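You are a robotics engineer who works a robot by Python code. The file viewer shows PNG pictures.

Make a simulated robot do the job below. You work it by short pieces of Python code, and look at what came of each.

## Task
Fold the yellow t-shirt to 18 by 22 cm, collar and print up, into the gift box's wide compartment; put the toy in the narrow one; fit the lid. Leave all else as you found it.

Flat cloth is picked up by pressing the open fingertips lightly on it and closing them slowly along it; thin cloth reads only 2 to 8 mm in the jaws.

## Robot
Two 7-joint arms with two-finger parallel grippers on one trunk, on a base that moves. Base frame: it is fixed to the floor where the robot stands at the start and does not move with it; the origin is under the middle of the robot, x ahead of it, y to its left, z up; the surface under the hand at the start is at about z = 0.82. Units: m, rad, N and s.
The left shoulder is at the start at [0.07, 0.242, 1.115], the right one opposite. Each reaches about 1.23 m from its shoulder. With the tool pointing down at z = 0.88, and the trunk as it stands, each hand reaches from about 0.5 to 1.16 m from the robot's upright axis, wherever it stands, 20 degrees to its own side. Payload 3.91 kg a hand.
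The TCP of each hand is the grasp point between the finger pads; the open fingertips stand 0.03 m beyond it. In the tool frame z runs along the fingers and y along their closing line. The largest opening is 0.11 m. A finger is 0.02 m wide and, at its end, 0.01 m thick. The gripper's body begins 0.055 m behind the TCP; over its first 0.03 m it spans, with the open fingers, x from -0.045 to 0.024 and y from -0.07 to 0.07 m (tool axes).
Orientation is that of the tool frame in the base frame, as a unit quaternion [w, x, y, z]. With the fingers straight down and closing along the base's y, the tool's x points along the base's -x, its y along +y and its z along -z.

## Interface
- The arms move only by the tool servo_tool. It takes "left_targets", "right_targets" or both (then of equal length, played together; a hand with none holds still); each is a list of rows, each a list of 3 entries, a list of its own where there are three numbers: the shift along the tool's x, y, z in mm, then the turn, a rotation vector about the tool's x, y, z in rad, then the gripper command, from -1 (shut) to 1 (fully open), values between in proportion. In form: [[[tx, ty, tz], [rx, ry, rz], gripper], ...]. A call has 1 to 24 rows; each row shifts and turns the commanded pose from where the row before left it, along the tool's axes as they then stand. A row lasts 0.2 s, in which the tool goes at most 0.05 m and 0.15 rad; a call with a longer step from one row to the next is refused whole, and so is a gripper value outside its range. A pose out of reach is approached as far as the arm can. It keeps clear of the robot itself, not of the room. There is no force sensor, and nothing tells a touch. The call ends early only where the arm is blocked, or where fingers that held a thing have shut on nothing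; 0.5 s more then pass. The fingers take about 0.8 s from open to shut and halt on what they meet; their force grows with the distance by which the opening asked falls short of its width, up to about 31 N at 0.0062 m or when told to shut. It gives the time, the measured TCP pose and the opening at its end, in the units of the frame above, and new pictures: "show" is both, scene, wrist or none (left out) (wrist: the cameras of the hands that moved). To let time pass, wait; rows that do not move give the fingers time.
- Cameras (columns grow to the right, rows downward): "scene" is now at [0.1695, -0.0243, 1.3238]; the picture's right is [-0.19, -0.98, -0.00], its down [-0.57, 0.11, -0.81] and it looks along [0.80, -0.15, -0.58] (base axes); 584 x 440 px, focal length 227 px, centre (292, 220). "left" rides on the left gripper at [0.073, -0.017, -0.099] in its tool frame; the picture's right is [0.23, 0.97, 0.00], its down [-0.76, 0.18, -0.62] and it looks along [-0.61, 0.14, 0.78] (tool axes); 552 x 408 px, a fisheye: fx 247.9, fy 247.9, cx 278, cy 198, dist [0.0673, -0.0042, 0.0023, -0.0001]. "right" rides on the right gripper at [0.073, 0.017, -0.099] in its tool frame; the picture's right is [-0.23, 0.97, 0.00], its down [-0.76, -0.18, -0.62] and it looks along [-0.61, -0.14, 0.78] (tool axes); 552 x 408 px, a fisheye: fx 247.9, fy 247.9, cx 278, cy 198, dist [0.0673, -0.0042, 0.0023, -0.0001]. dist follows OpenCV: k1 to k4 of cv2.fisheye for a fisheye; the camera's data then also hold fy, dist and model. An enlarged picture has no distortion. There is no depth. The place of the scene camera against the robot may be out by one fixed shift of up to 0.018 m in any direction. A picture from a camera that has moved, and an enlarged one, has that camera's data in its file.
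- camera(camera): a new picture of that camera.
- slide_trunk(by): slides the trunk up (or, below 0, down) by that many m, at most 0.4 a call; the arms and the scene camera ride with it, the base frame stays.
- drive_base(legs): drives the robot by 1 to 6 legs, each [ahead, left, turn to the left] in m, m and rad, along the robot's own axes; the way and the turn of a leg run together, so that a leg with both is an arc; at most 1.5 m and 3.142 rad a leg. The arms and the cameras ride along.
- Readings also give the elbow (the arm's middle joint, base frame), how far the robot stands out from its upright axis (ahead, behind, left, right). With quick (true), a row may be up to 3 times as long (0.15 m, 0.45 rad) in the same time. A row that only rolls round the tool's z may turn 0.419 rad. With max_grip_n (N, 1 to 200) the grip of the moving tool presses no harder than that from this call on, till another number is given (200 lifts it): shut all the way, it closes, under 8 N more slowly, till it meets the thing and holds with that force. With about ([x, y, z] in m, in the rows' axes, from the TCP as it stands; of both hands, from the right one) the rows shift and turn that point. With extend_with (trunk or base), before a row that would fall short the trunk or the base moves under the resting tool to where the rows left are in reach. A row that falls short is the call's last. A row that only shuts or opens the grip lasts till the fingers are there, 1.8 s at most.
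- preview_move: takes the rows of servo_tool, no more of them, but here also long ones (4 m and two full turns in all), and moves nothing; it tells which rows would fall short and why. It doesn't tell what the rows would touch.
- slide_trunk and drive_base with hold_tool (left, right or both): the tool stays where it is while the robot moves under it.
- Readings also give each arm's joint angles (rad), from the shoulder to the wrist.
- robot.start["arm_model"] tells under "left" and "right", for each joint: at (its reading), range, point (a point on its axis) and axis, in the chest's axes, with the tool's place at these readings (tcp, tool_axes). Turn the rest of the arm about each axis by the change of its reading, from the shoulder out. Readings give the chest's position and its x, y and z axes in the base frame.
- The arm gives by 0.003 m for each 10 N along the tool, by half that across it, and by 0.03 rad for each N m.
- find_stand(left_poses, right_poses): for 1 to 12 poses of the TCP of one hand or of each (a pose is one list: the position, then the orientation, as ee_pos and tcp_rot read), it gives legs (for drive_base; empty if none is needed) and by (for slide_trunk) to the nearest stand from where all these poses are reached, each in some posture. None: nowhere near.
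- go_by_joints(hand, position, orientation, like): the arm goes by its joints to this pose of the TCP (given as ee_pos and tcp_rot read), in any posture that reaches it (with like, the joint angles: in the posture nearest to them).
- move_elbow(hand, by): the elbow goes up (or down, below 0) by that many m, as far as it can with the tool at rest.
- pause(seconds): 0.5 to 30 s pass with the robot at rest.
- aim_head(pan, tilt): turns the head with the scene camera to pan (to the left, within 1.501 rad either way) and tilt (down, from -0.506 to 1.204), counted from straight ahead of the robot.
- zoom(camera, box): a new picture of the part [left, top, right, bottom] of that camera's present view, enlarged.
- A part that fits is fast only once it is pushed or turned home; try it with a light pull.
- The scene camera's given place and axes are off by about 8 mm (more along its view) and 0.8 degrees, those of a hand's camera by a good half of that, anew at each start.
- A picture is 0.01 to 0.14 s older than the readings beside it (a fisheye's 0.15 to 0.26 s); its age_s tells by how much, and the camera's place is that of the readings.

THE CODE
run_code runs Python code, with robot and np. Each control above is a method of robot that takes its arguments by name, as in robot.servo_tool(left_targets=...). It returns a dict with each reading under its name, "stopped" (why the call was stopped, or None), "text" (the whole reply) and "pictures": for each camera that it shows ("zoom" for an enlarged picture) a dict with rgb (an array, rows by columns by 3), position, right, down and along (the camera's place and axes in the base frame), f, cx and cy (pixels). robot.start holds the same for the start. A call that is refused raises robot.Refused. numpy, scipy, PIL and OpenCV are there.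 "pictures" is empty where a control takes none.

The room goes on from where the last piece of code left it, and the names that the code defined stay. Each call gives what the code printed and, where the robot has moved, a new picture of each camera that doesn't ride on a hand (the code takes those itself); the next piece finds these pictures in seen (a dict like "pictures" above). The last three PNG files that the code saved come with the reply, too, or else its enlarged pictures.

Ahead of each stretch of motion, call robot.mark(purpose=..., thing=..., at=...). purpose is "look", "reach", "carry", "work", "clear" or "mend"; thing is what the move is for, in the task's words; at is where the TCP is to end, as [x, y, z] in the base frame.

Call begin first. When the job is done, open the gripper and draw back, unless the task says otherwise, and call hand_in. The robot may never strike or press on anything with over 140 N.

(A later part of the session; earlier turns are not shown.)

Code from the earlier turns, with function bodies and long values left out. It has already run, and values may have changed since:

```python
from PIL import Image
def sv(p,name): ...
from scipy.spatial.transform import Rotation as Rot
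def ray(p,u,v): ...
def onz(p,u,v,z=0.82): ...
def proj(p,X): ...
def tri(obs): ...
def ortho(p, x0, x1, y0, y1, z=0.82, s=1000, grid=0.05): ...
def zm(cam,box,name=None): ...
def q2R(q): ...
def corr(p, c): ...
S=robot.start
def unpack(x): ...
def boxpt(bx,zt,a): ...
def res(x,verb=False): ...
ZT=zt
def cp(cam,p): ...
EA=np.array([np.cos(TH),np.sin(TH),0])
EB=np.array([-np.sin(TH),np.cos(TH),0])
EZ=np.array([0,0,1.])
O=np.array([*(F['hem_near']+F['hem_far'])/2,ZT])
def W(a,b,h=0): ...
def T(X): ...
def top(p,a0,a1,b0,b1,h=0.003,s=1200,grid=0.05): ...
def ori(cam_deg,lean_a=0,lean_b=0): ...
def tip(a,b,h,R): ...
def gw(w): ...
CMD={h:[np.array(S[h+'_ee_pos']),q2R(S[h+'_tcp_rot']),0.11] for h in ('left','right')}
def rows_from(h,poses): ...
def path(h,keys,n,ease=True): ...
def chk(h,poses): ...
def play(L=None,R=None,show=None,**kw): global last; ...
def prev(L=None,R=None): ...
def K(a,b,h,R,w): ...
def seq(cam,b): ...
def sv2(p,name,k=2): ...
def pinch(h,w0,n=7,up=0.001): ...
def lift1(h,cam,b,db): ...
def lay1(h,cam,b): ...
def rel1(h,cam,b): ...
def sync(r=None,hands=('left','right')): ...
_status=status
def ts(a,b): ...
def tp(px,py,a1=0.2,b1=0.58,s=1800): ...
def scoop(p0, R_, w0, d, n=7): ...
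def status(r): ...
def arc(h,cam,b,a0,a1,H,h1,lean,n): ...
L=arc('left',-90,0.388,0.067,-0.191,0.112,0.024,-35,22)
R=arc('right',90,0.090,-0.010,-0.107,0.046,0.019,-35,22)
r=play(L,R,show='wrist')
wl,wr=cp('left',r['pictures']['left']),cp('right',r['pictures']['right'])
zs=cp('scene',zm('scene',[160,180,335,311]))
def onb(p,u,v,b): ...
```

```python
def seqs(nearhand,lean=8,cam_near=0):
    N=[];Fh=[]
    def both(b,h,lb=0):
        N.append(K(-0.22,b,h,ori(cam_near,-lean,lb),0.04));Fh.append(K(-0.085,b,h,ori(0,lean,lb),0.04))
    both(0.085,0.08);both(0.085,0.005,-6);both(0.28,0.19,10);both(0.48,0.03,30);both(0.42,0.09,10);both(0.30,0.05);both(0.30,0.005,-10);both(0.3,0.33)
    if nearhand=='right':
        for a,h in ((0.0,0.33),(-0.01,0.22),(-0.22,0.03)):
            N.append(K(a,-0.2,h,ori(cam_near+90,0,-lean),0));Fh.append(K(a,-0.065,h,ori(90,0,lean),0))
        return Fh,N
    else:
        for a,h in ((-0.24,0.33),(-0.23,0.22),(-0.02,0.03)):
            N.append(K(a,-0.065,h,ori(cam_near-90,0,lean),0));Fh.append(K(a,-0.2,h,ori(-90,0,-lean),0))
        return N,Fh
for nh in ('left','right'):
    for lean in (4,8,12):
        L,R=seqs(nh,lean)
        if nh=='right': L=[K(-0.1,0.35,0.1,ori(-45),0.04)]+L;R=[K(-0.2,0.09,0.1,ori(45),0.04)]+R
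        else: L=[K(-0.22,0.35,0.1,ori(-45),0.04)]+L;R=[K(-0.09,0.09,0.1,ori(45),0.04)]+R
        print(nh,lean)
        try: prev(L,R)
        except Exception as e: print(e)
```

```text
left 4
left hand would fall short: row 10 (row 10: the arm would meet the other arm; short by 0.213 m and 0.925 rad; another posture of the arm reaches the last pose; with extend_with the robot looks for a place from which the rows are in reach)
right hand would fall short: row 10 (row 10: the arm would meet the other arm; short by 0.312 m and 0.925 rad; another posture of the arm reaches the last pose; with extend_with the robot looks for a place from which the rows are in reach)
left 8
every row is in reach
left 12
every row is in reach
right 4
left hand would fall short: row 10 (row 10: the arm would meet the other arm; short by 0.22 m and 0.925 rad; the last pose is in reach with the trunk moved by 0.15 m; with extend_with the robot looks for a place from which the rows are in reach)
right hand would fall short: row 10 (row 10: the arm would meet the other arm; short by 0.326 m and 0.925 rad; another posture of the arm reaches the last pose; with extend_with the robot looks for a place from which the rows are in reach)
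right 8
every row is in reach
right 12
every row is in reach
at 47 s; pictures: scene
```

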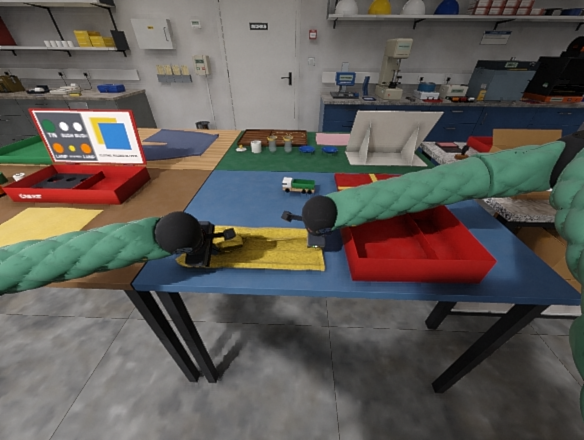

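```python
robot.mark(purpose='work',thing='yellow t-shirt',at=list(map(float,W(-0.22,0.388,0.045))))
L=path('left',[(1,(-0.202,0.388,0.024),ori(-90,-38),0)],3);R=path('right',[(1,(-0.116,0.09,0.018),ori(90,-38),0)],3)
def app(h,poses,keys,n,ease=False):
    old=CMD[h];CMD[h]=list(poses[-1]);out=poses+path(h,keys,n,ease);CMD[h]=old;return out
L=app('left',L,[(0.5,(-0.206,0.388,0.029),ori(-90,-38),0.026),(1,(-0.235,0.388,0.06),ori(-90,-30),0.03)],8)
R=app('right',R,[(0.5,(-0.120,0.09,0.023),ori(90,-38),0.026),(1,(-0.15,0.09,0.055),ori(90,-30),0.03)],8)
r=prev(L,R)
r=play(L,R,show='wrist')
wl,wr=cp('left',r['pictures']['left']),cp('right',r['pictures']['right'])
sv2(wl,'a.png');sv2(wr,'b.png')
zs=cp('scene',zm('scene',[160,180,335,311]))
Image.fromarray(top(zs,-0.3,0.1,0.0,0.58,s=1800,h=0.008)).save('c.png')
```

```text
every row is in reach
left tip [-0.2359  0.3882  0.0608] err mm [-0.9  0.3  0.8] rot err 0.005 w 0.0289 q [1.384, 0.906, -1.463, 2.363, -2.18, 1.442, -0.326]
right tip [-0.151   0.0902  0.0563] err mm [-0.9  0.1  1.4] rot err 0.005 w 0.0289 q [1.801, 0.866, -1.934, 2.325, -2.122, 1.405, 0.195]
t 54.5 stopped None chest [0.0091, 0.0, 1.1149]
at 54 s; pictures: scene, a.png, b.png, c.png
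```

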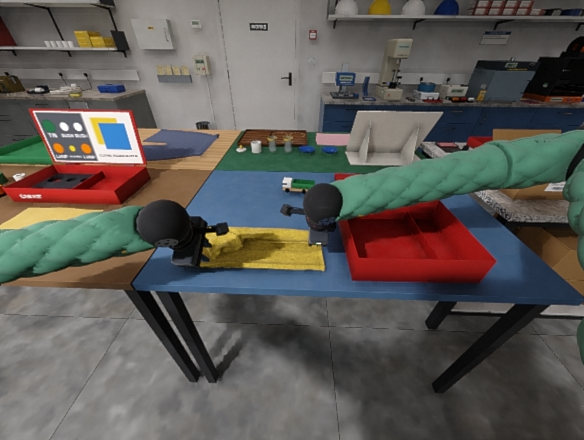

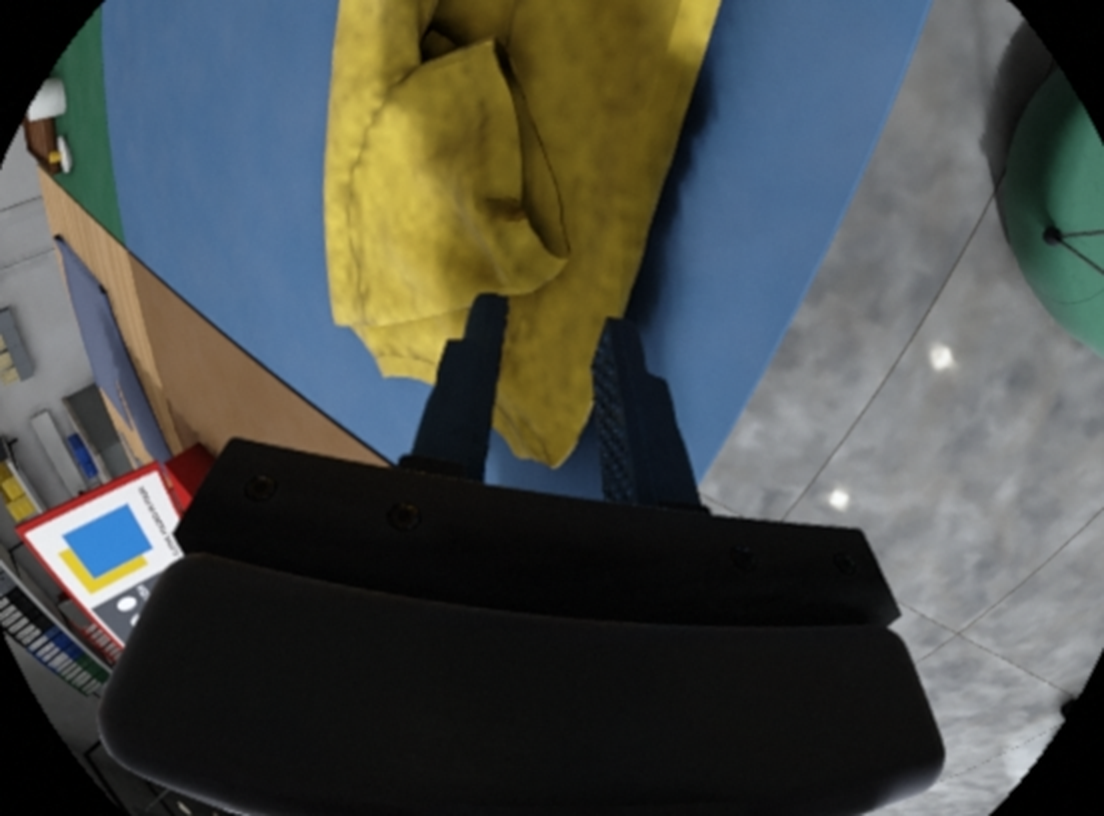

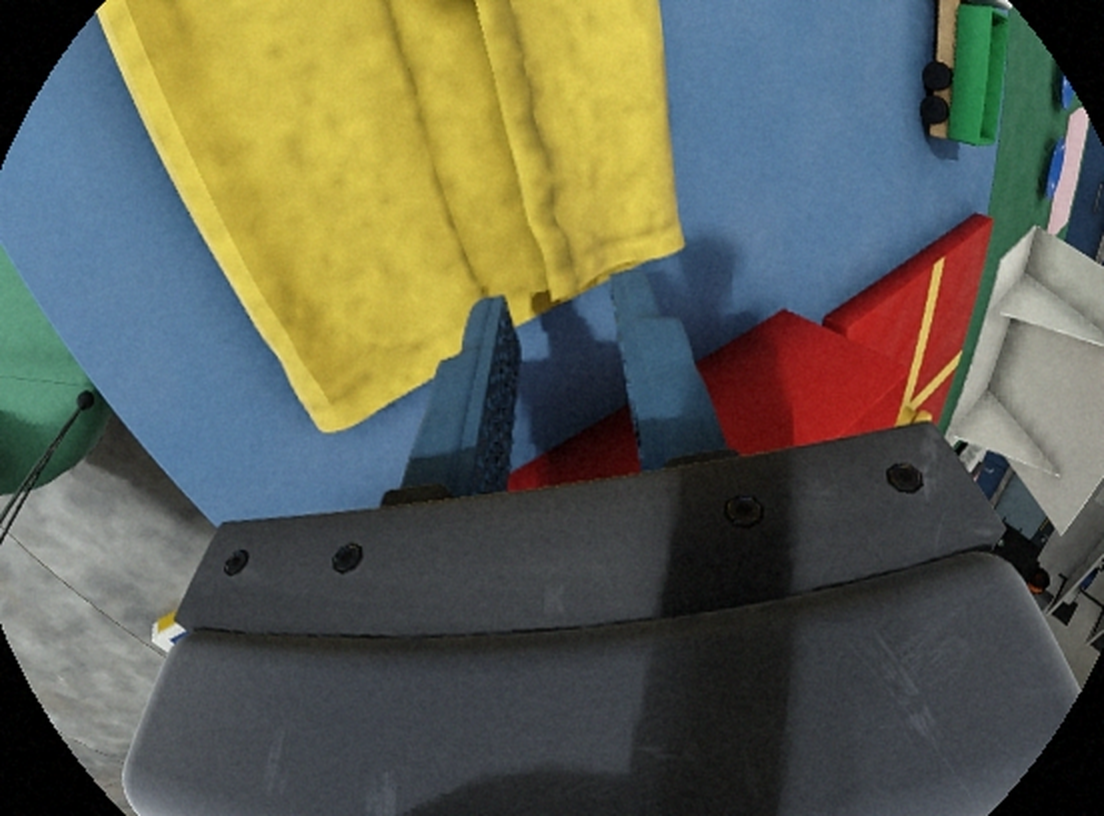

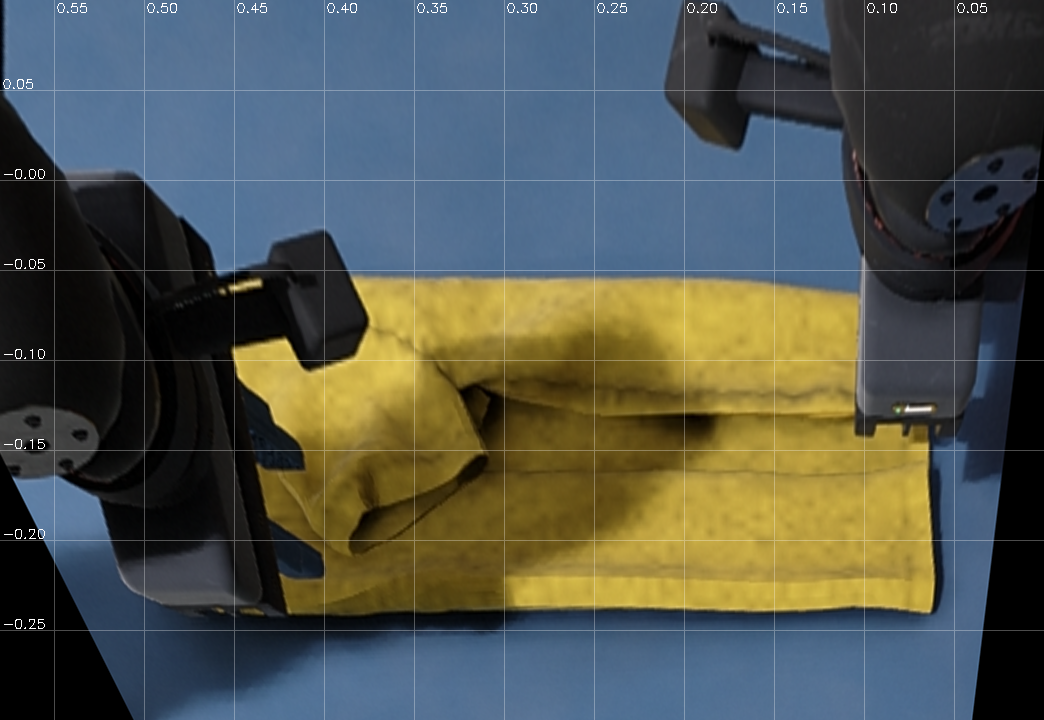

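```python
robot.mark(purpose='reach',thing='yellow t-shirt',at=list(map(float,W(-0.22,0.08,0.035))))
L=path('left',[(0.45,(-0.10,0.31,0.10),ori(-35,-3),0.045),(0.8,(-0.078,0.13,0.075),ori(-3,9),0.05),(1,(-0.087,0.082,0.045),ori(0,9),0.05)],21)
R=path('right',[(0.45,(-0.205,0.088,0.075),ori(35,-15),0.045),(0.8,(-0.222,0.082,0.06),ori(0,-9),0.05),(1,(-0.22,0.08,0.045),ori(0,-8),0.05)],21)
print(chk('left',L),chk('right',R))
r=prev(L,R)
if r.get('every row is in reach') is not None:
    r=play(L,R,show='wrist')
    wl,wr=cp('left',r['pictures']['left']),cp('right',r['pictures']['right'])
    sv2(wl,'a.png');sv2(wr,'b.png')
    zs=cp('scene',zm('scene',[160,150,375,311],'c.png'))
```

```text
(np.float64(36.93112481599209), np.float64(0.13754378545531712)) (np.float64(6.410063759230618), np.float64(0.1286128306197219))
every row is in reach
left tip [-0.088   0.0825  0.0459] err mm [-0.9  0.4  0.9] rot err 0.003 w 0.051 q [1.466, 0.131, -1.485, 1.515, -1.543, 1.695, 1.168]
right tip [-0.2214  0.0802  0.0463] err mm [-1.3  0.2  1.3] rot err 0.003 w 0.051 q [1.674, 0.909, -1.749, 2.323, -1.74, 1.47, 1.648]
t 59.8 stopped None chest [0.0113, -0.0034, 1.1156]
at 60 s; pictures: scene, a.png, b.png, c.png
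```

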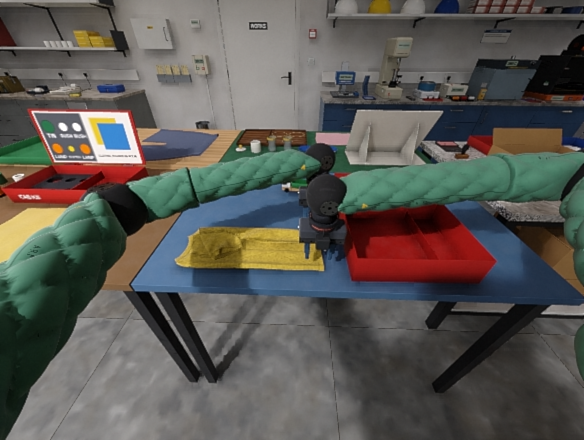

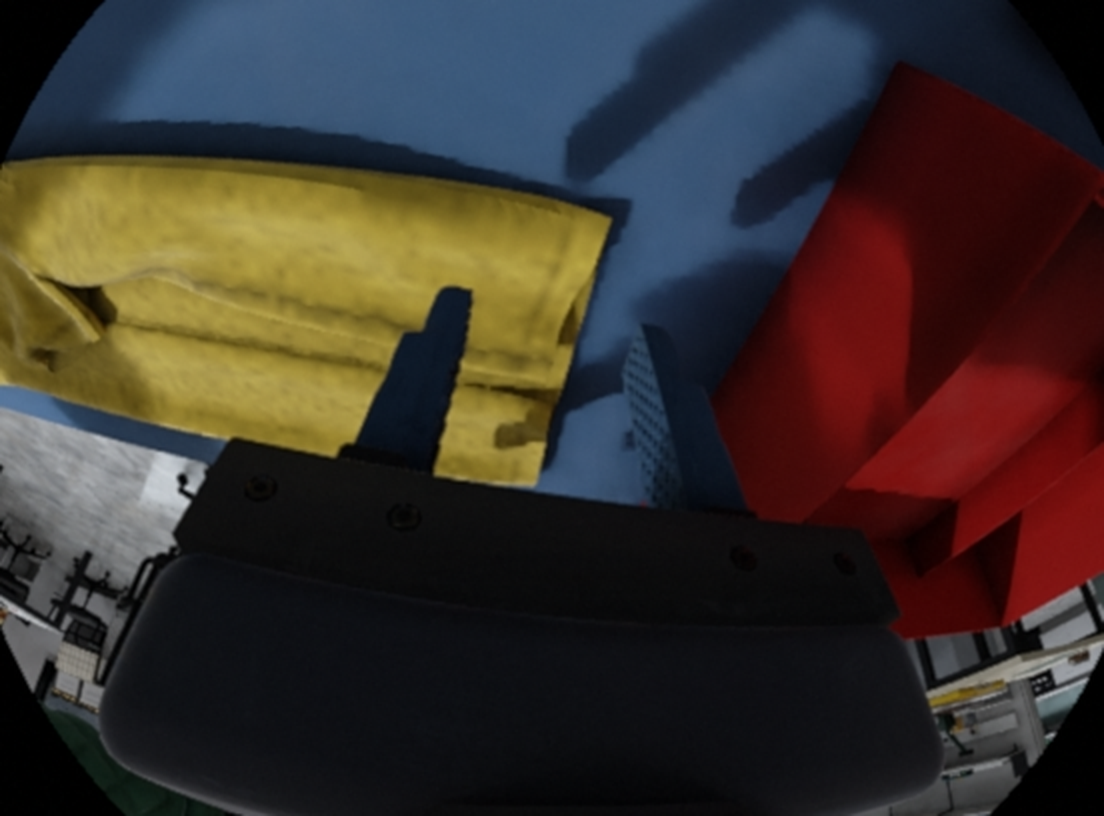

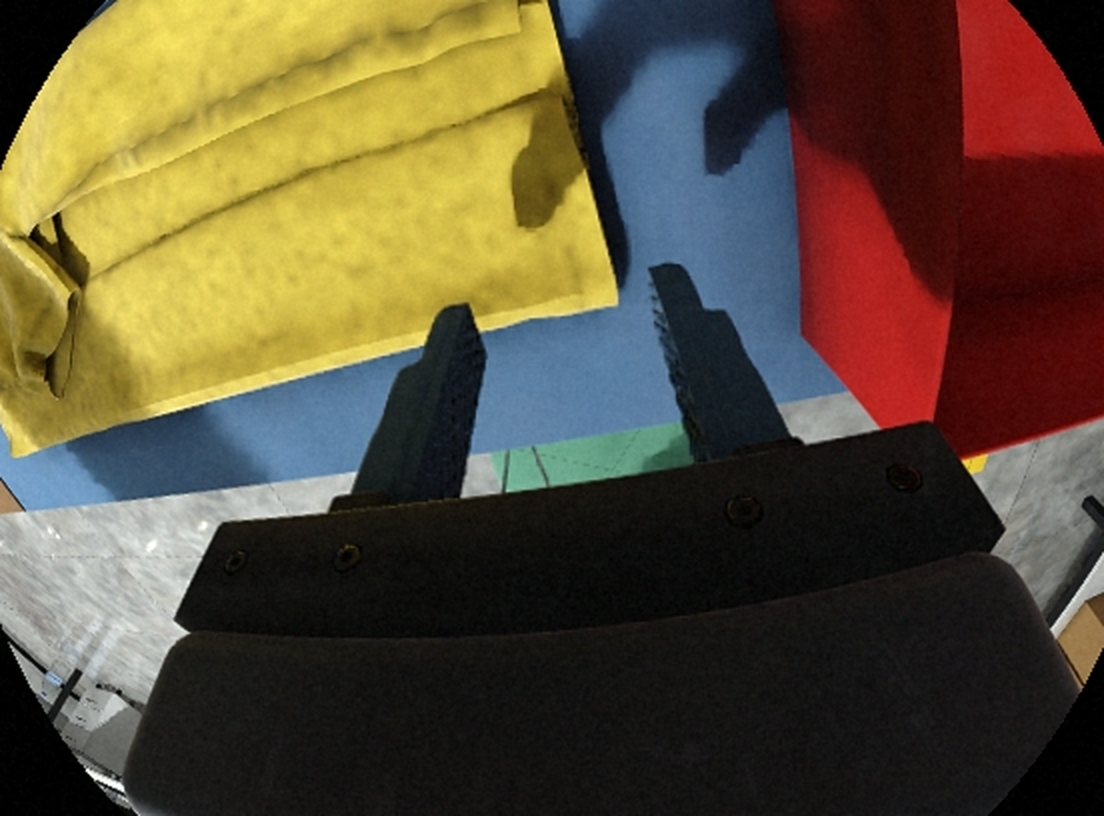

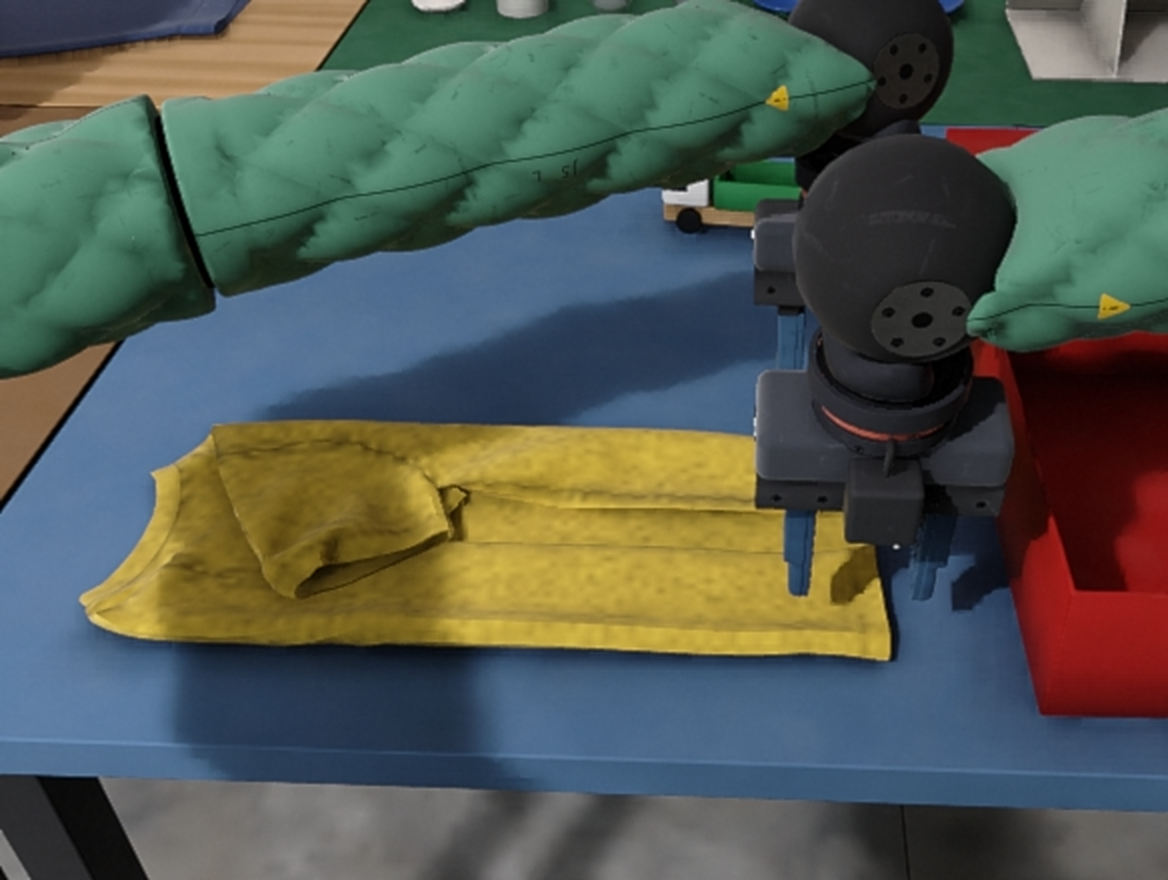

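```python
Image.fromarray(top(wl,-0.28,0.0,0.0,0.45,s=2400,h=0.008)).save('a.png')
Image.fromarray(top(wr,-0.28,0.0,0.0,0.45,s=2400,h=0.008)).save('b.png')
Image.fromarray(top(zs,-0.28,0.0,0.0,0.55,s=2000,h=0.008)).save('c.png')
X,e=tri([(wr,309,152),(zs,445,330)]);print(T(X),e)
X,e=tri([(wl,269,243),(zs,445,330)]);print(T(X),e)
print(T(onz(wl,306,109,ZT+0.008)))
```

```text
[-0.2363  0.0631  0.0041] [np.float64(0.0010550701684243903), np.float64(0.0010550701684243955)]
[-0.2373  0.0609  0.0055] [np.float64(0.0013148250077886915), np.float64(0.0013148250077887125)]
[-0.0633  0.068   0.008 ]
at 60 s; pictures: a.png, b.png, c.png
```

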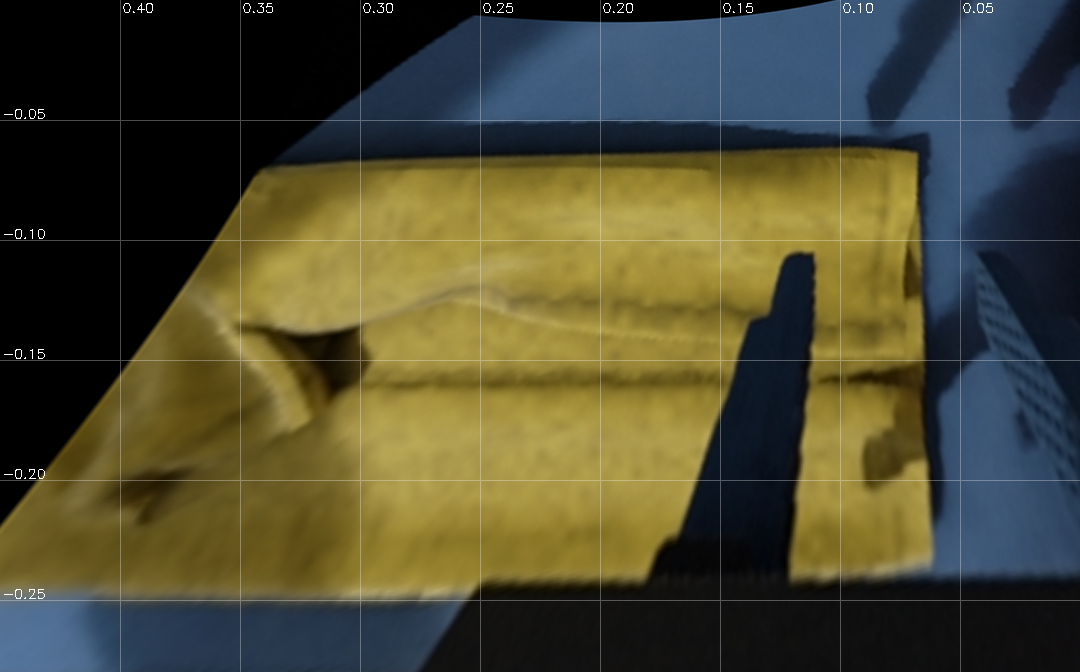

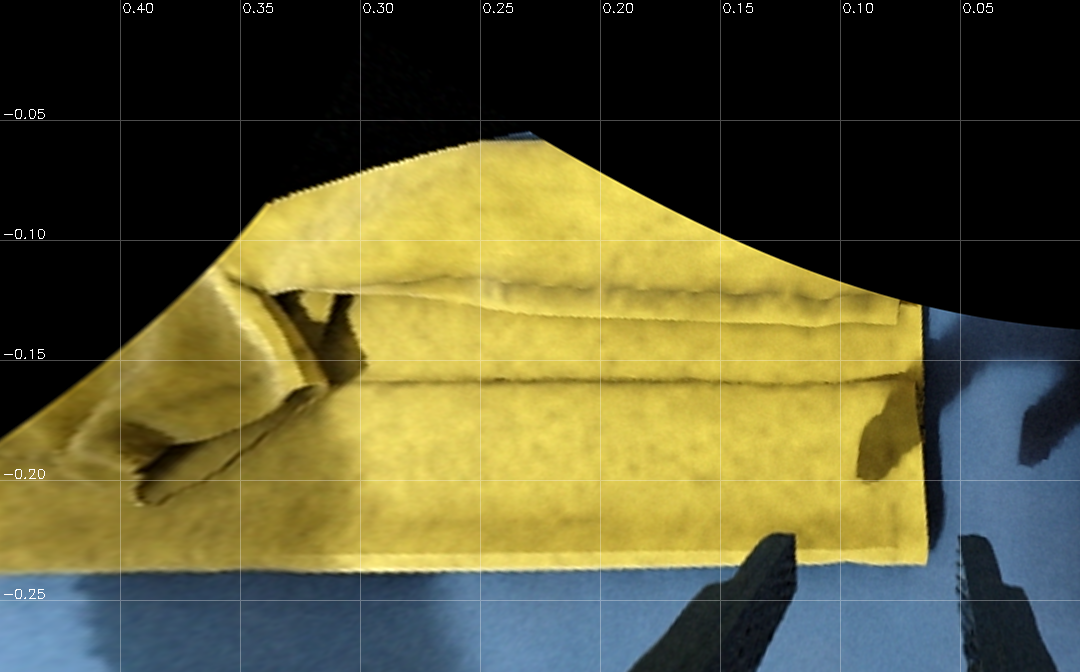

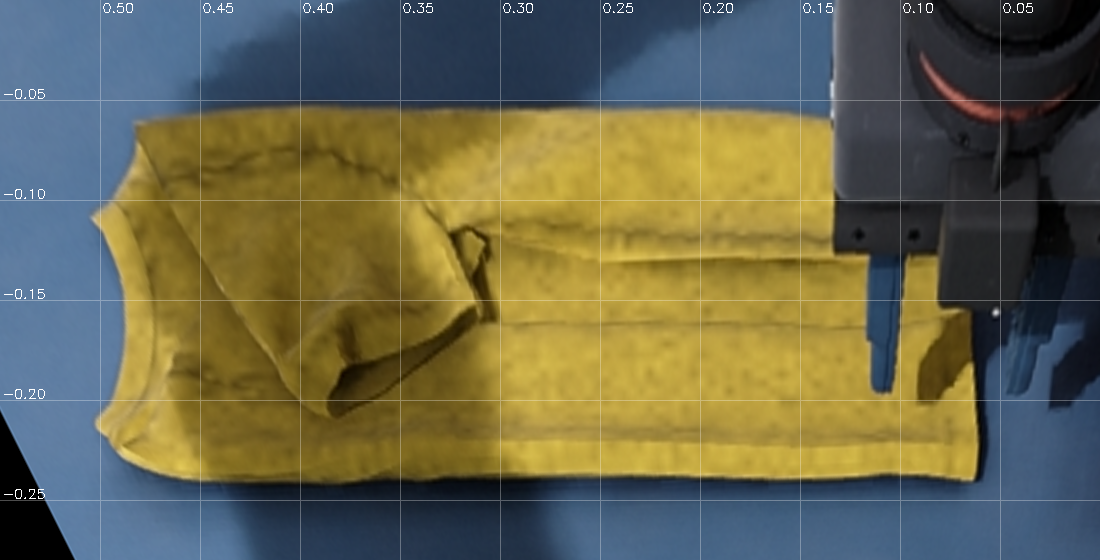

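```python
RF,RN=ori(0,9),ori(0,-9)
L=path('left',[(0.6,(-0.086,0.102,0.016),RF,0.038),(1,(-0.086,0.102,0.004),RF,0.038)],6)
R=path('right',[(0.6,(-0.216,0.098,0.016),RN,0.038),(1,(-0.216,0.098,0.004),RN,0.038)],6)
r=prev(L,R)
r=play(L,R,show='wrist')
sv2(r['pictures']['left'],'a.png');sv2(r['pictures']['right'],'b.png')
```

```text
every row is in reach
left tip [-0.0869  0.1024  0.0074] err mm [-1.   0.4  3.5] rot err 0.004 w 0.037 q [1.435, 0.162, -1.515, 1.527, -1.578, 1.66, 1.145]
right tip [-0.2169  0.0983  0.0065] err mm [-0.9  0.4  2.6] rot err 0.002 w 0.0373 q [1.63, 0.864, -1.787, 2.295, -1.824, 1.433, 1.682]
t 61.5 stopped None chest [0.0107, -0.0029, 1.1141]
at 62 s; pictures: scene, a.png, b.png
```

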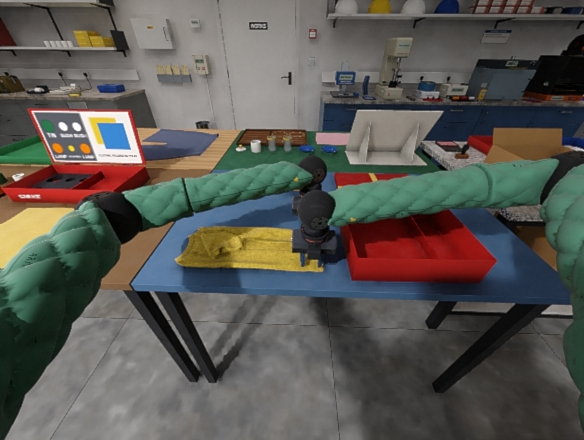

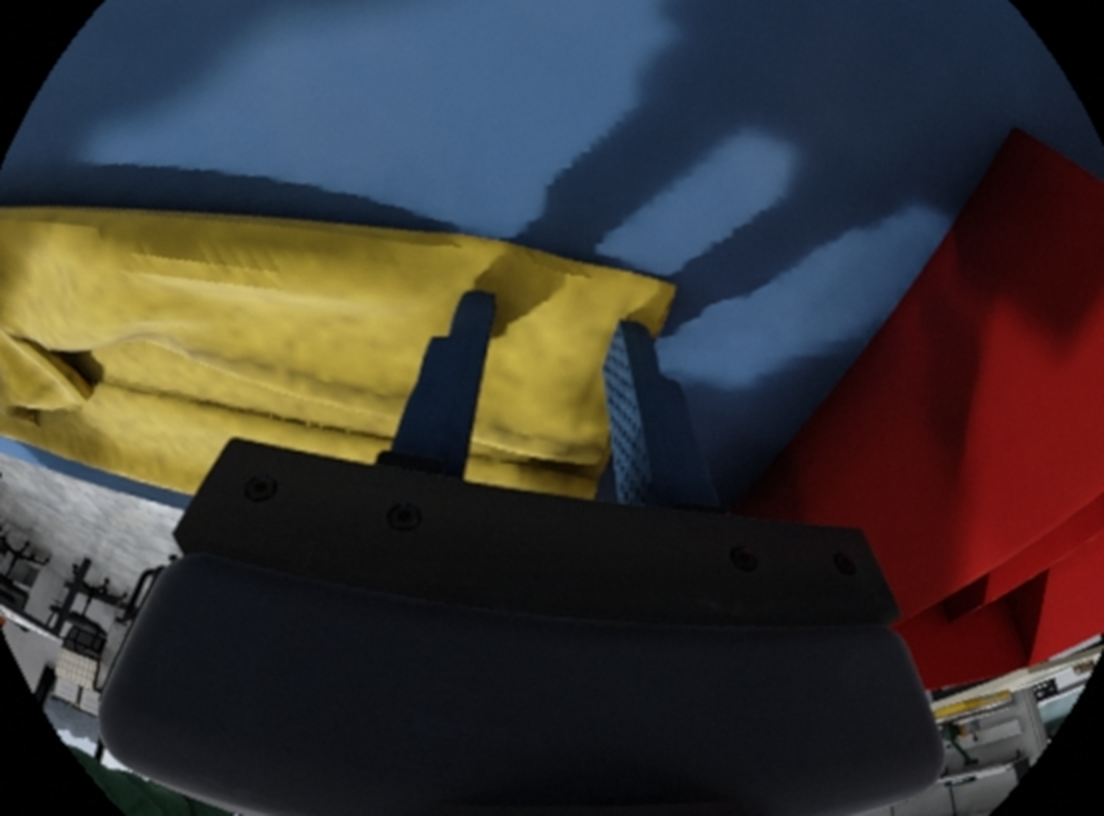

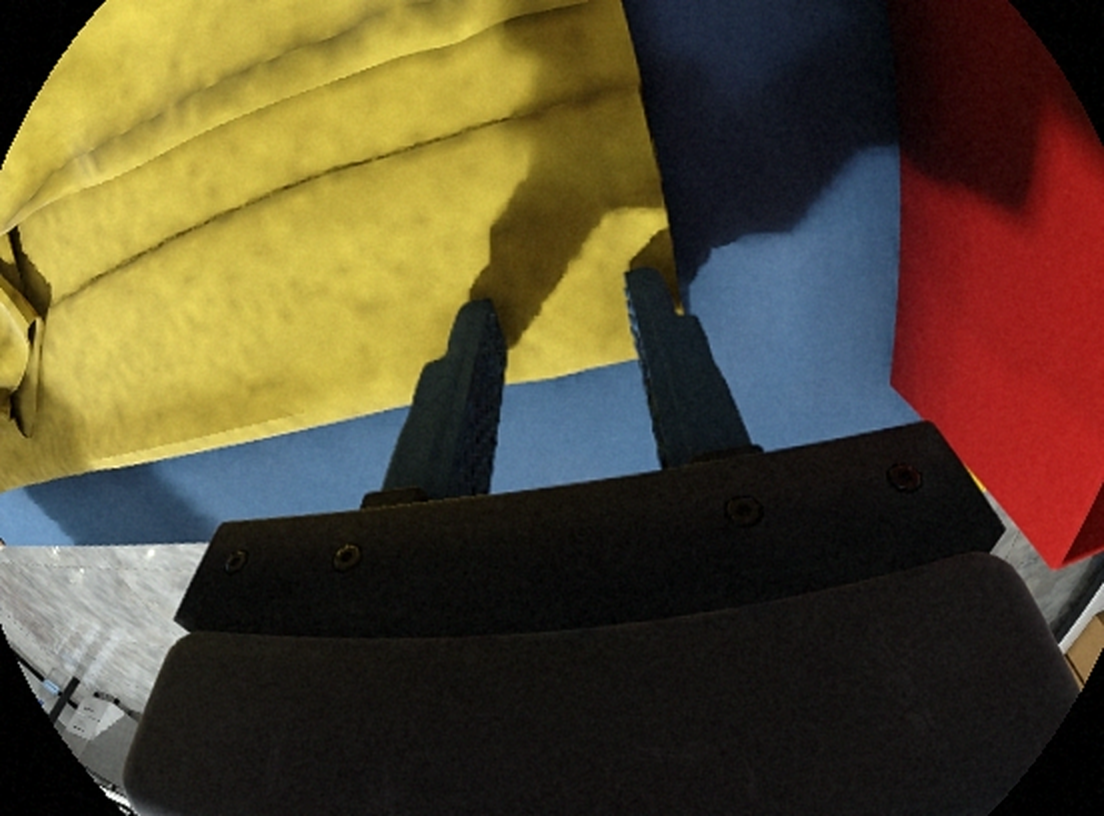

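```python
def scoop2(p0,R_,w0,d,wend,n=7):
    ws=list(np.linspace(w0,0.016,n+1)[1:])
    out=[(p0+d*(w0-w)/2,R_,w) for w in ws]
    out+=[(p0+d*(w0-wend-0.003)/2,R_,0),(p0+d*(w0-wend)/2,R_,0)]
    return out
r=play(scoop2(CMD['left'][0]-EZ*0.0003,RF,0.038,EB,0.009),scoop2(CMD['right'][0]-EZ*0.001,RN,0.038,EB,0.009),show='wrist')
sv2(r['pictures']['left'],'a.png');sv2(r['pictures']['right'],'b.png')
zs=cp('scene',zm('scene',[160,150,375,311],'c.png'))
```

```text
left tip [-0.0869  0.1162  0.0073] err mm [-1.  -0.4  3.7] rot err 0.005 w 0.0084 q [1.433, 0.185, -1.513, 1.541, -1.576, 1.658, 1.133]
right tip [-0.2177  0.1122  0.0065] err mm [-1.6 -0.2  3.6] rot err 0.007 w 0.0076 q [1.625, 0.833, -1.78, 2.281, -1.817, 1.44, 1.698]
t 63.6 stopped None chest [0.0103, -0.0029, 1.114]
at 64 s; pictures: scene, a.png, b.png, c.png
```

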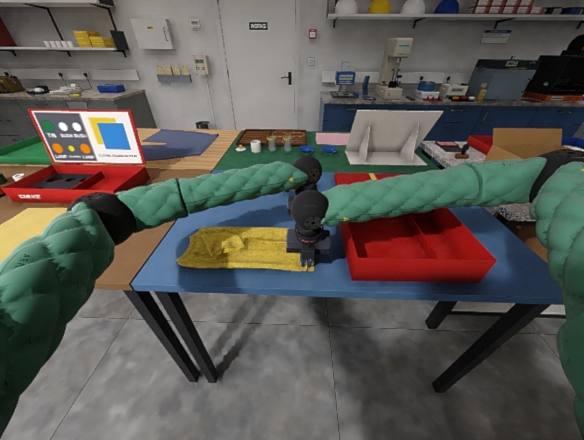

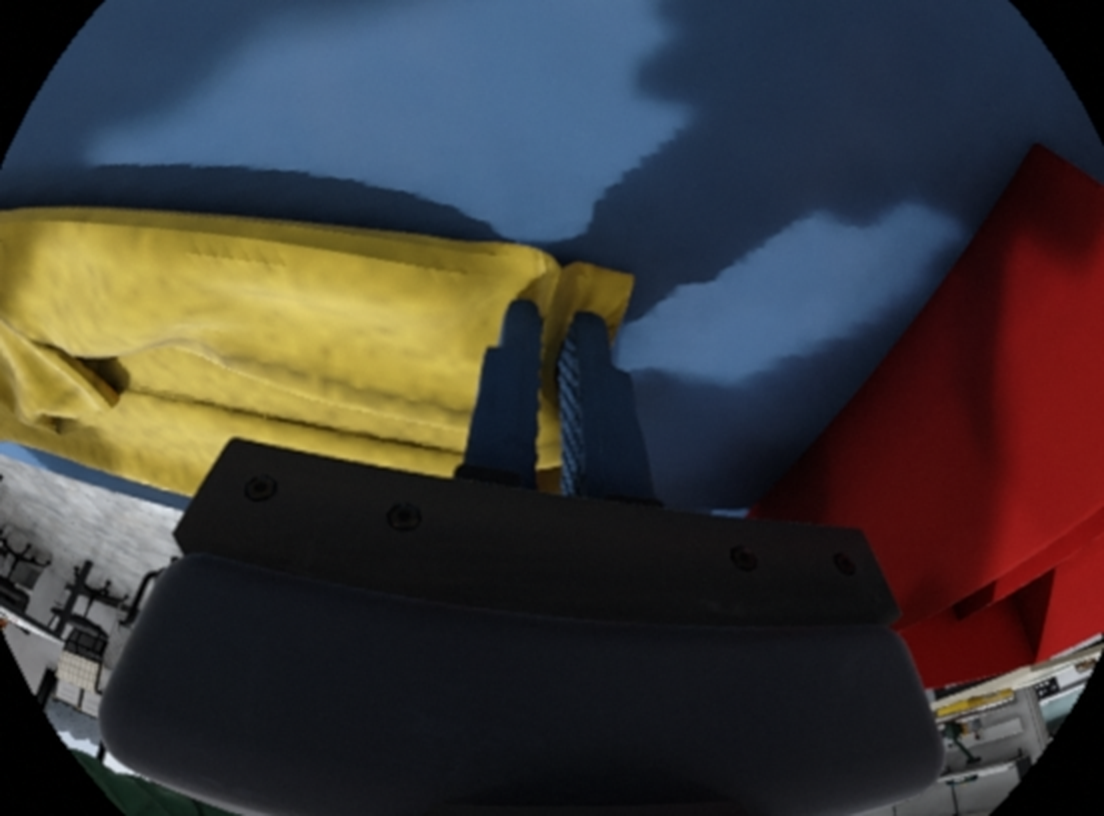

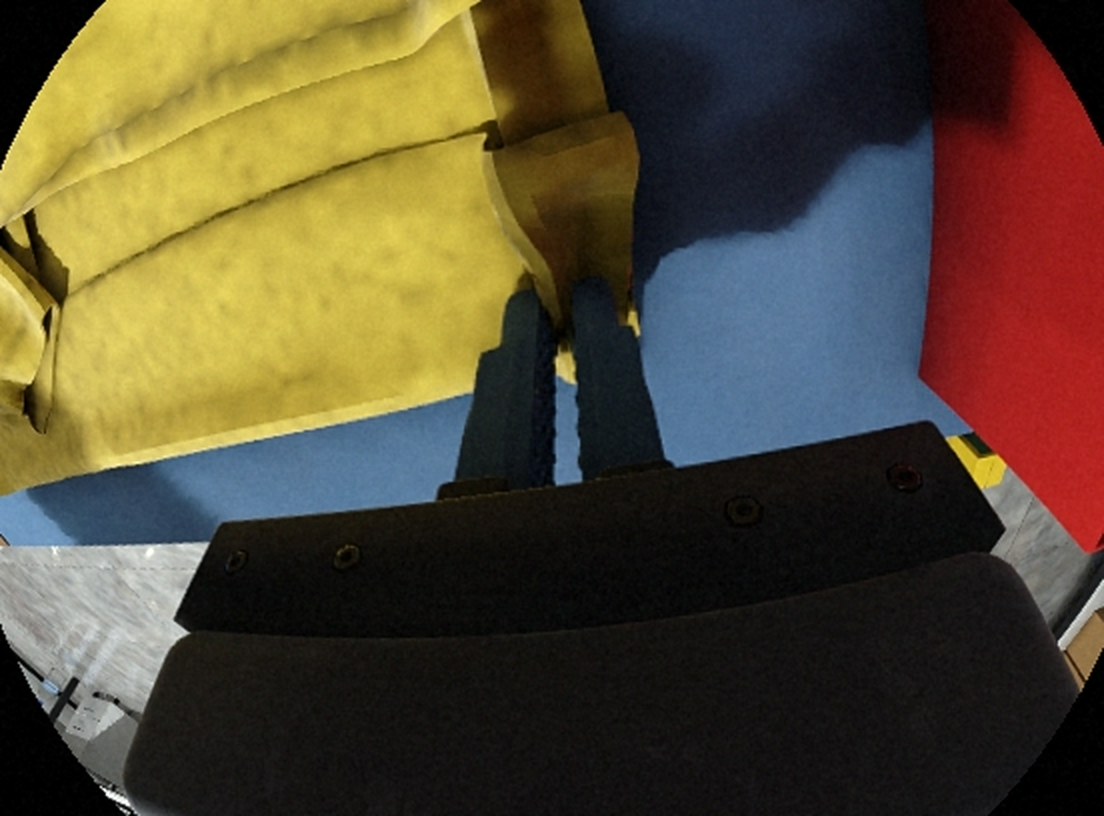

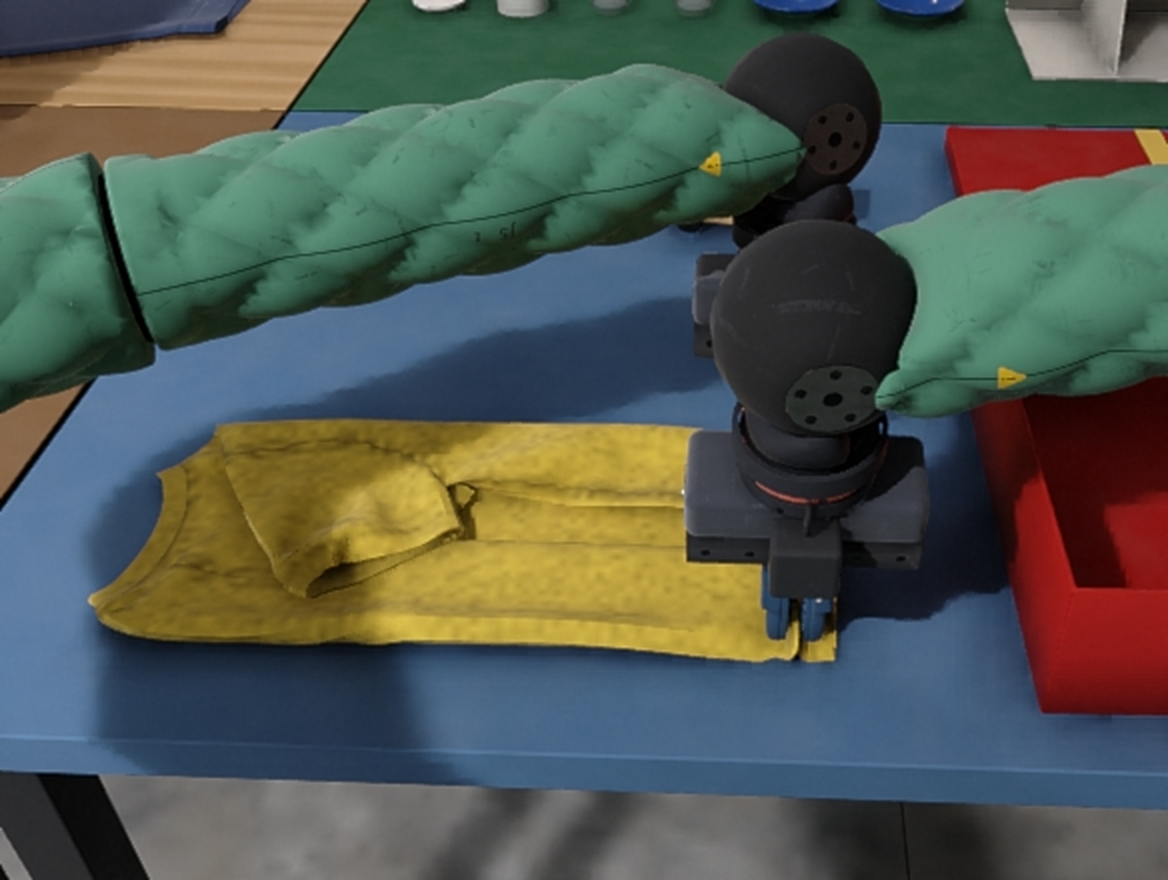

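```python
robot.mark(purpose='work',thing='yellow t-shirt',at=list(map(float,W(-0.216,0.445,0.06))))
def ori2(cam,la,lb): return Rot.from_rotvec(-np.radians(lb)*EA).as_matrix()@ori(cam,la)
def arcb(h,a,la,b0,b1,H,h1,lean,n):
    keys=[]
    for u in np.linspace(0,1,9)[1:]:
        th=np.pi*u
        keys.append((u,(a,(b0+b1)/2+(b0-b1)/2*(0.65*np.cos(th)+0.35*(1-2*u)),0.006+(h1-0.006)*u+(H-h1/2)*np.sin(th)),ori2(0,la,lean*u),0))
    return path(h,keys,n)
L=arcb('left',-0.086,9,0.1165,0.431,0.135,0.036,35,24);R=arcb('right',-0.216,-9,0.1125,0.430,0.135,0.036,35,24)
r=prev(L,R)
if r.get('every row is in reach') is not None:
    r=play(L,R,show='wrist')
    wl,wr=cp('left',r['pictures']['left']),cp('right',r['pictures']['right'])
    sv2(wl,'a.png');sv2(wr,'b.png')
    zs=cp('scene',zm('scene',[130,150,345,311],'c.png'))
```

```text
every row is in reach
left tip [-0.0867  0.4323  0.0359] err mm [-0.7  1.3 -0.1] rot err 0.005 w 0.0076 q [1.215, 0.733, -1.182, 1.599, -1.25, 1.511, 0.545]
right tip [-0.2175  0.4307  0.0372] err mm [-1.5  0.6  1.3] rot err 0.005 w 0.007 q [1.834, -0.082, -1.995, 1.56, -1.344, 1.763, 1.702]
t 69.5 stopped None chest [0.0121, 0.0042, 1.1145]
at 70 s; pictures: scene, a.png, b.png, c.png
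```

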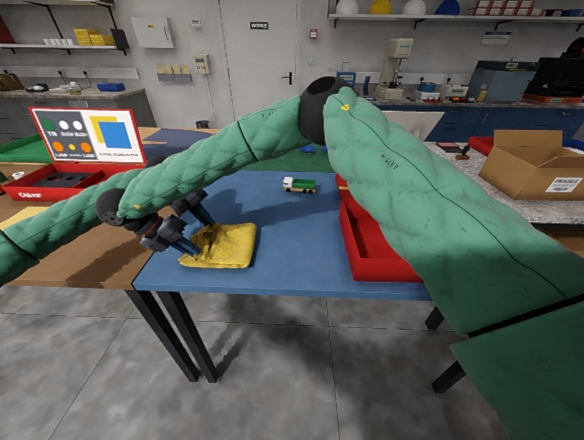

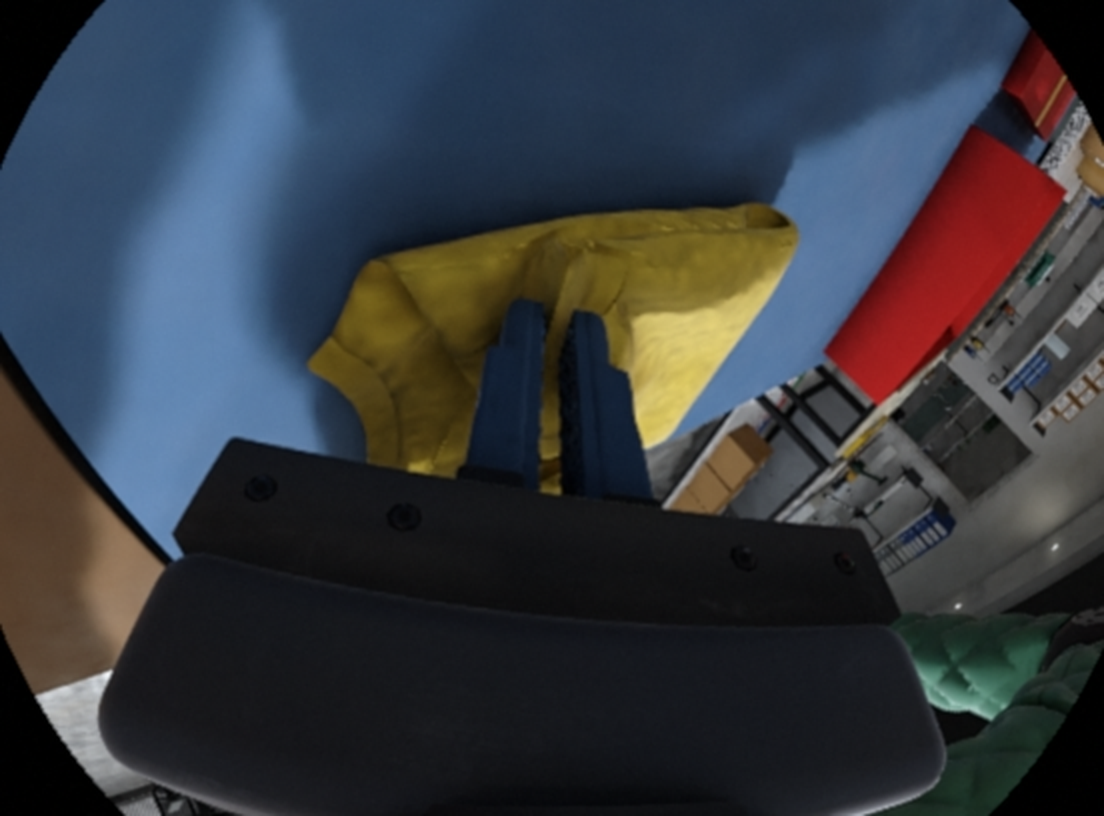

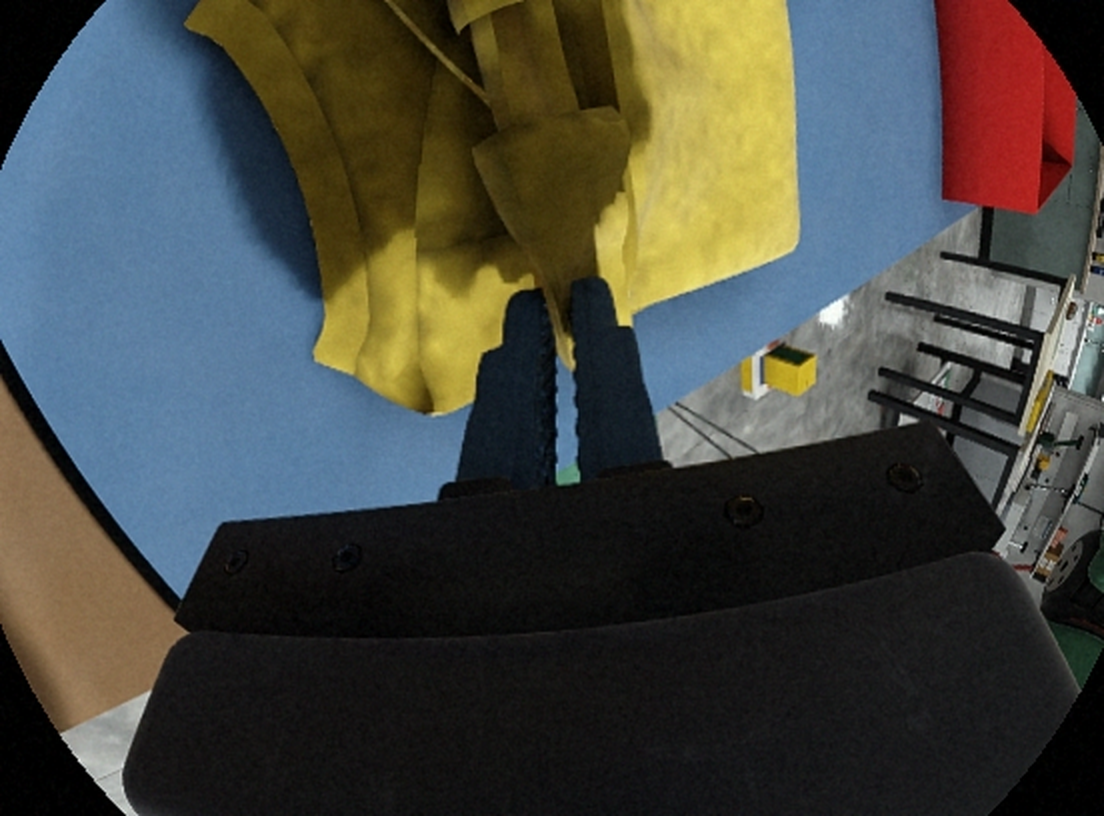

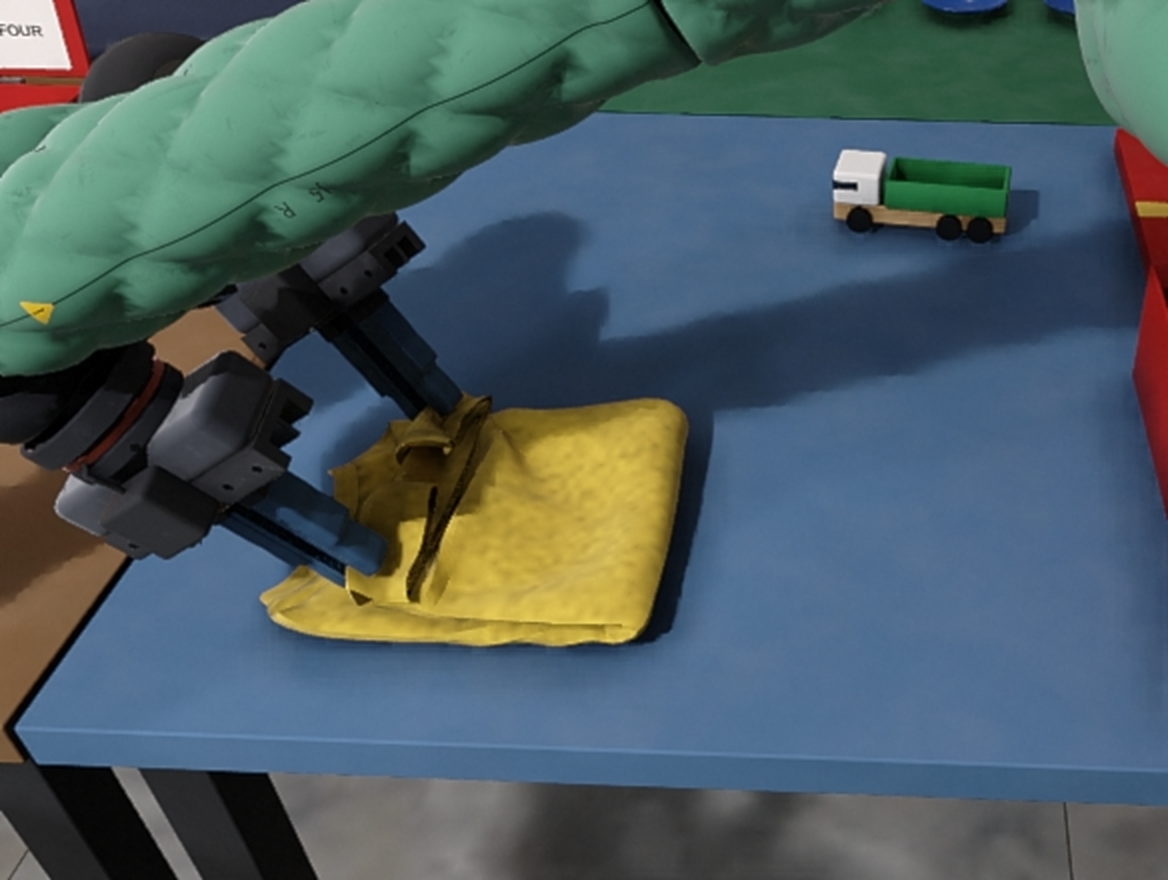

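```python
zs=cp('scene',zm('scene',[165,205,275,288],'a.png'))
Image.fromarray(top(zs,-0.28,0.0,0.22,0.55,s=2800,h=0.012)).save('b.png')
def ona(p,u,v,a):
    d=ray(p,u,v);o=np.array(p['position']);t=(a-(o-O)@EA)/(d@EA);return T(o+t*d)
for uv in [(798,235),(770,206),(308,367)]: print(ona(wl,uv[0]/2,uv[1]/2,-0.065))
print(T(onz(wl,154,183.5,ZT+0.005)),T(onz(wr,157,179,ZT+0.005)),T(onz(wr,93,12,ZT+0.005)))
for h in (0.012,0.02): print([T(onz(wr,u/2,v/2,ZT+h)) for u,v in [(798,245),(795,100)]])
```

```text
[-0.065  0.298  0.031]
[-0.065   0.2882  0.0061]
[-0.065   0.505   0.0458]
[-0.105   0.5013  0.005 ] [-0.208  0.5    0.005] [-0.1058  0.5022  0.005 ]
[array([-0.2406,  0.2703,  0.012 ]), array([-0.1668,  0.2626,  0.012 ])]
[array([-0.2365,  0.2829,  0.02  ]), array([-0.1667,  0.2756,  0.02  ])]
at 70 s; pictures: a.png, b.png
```

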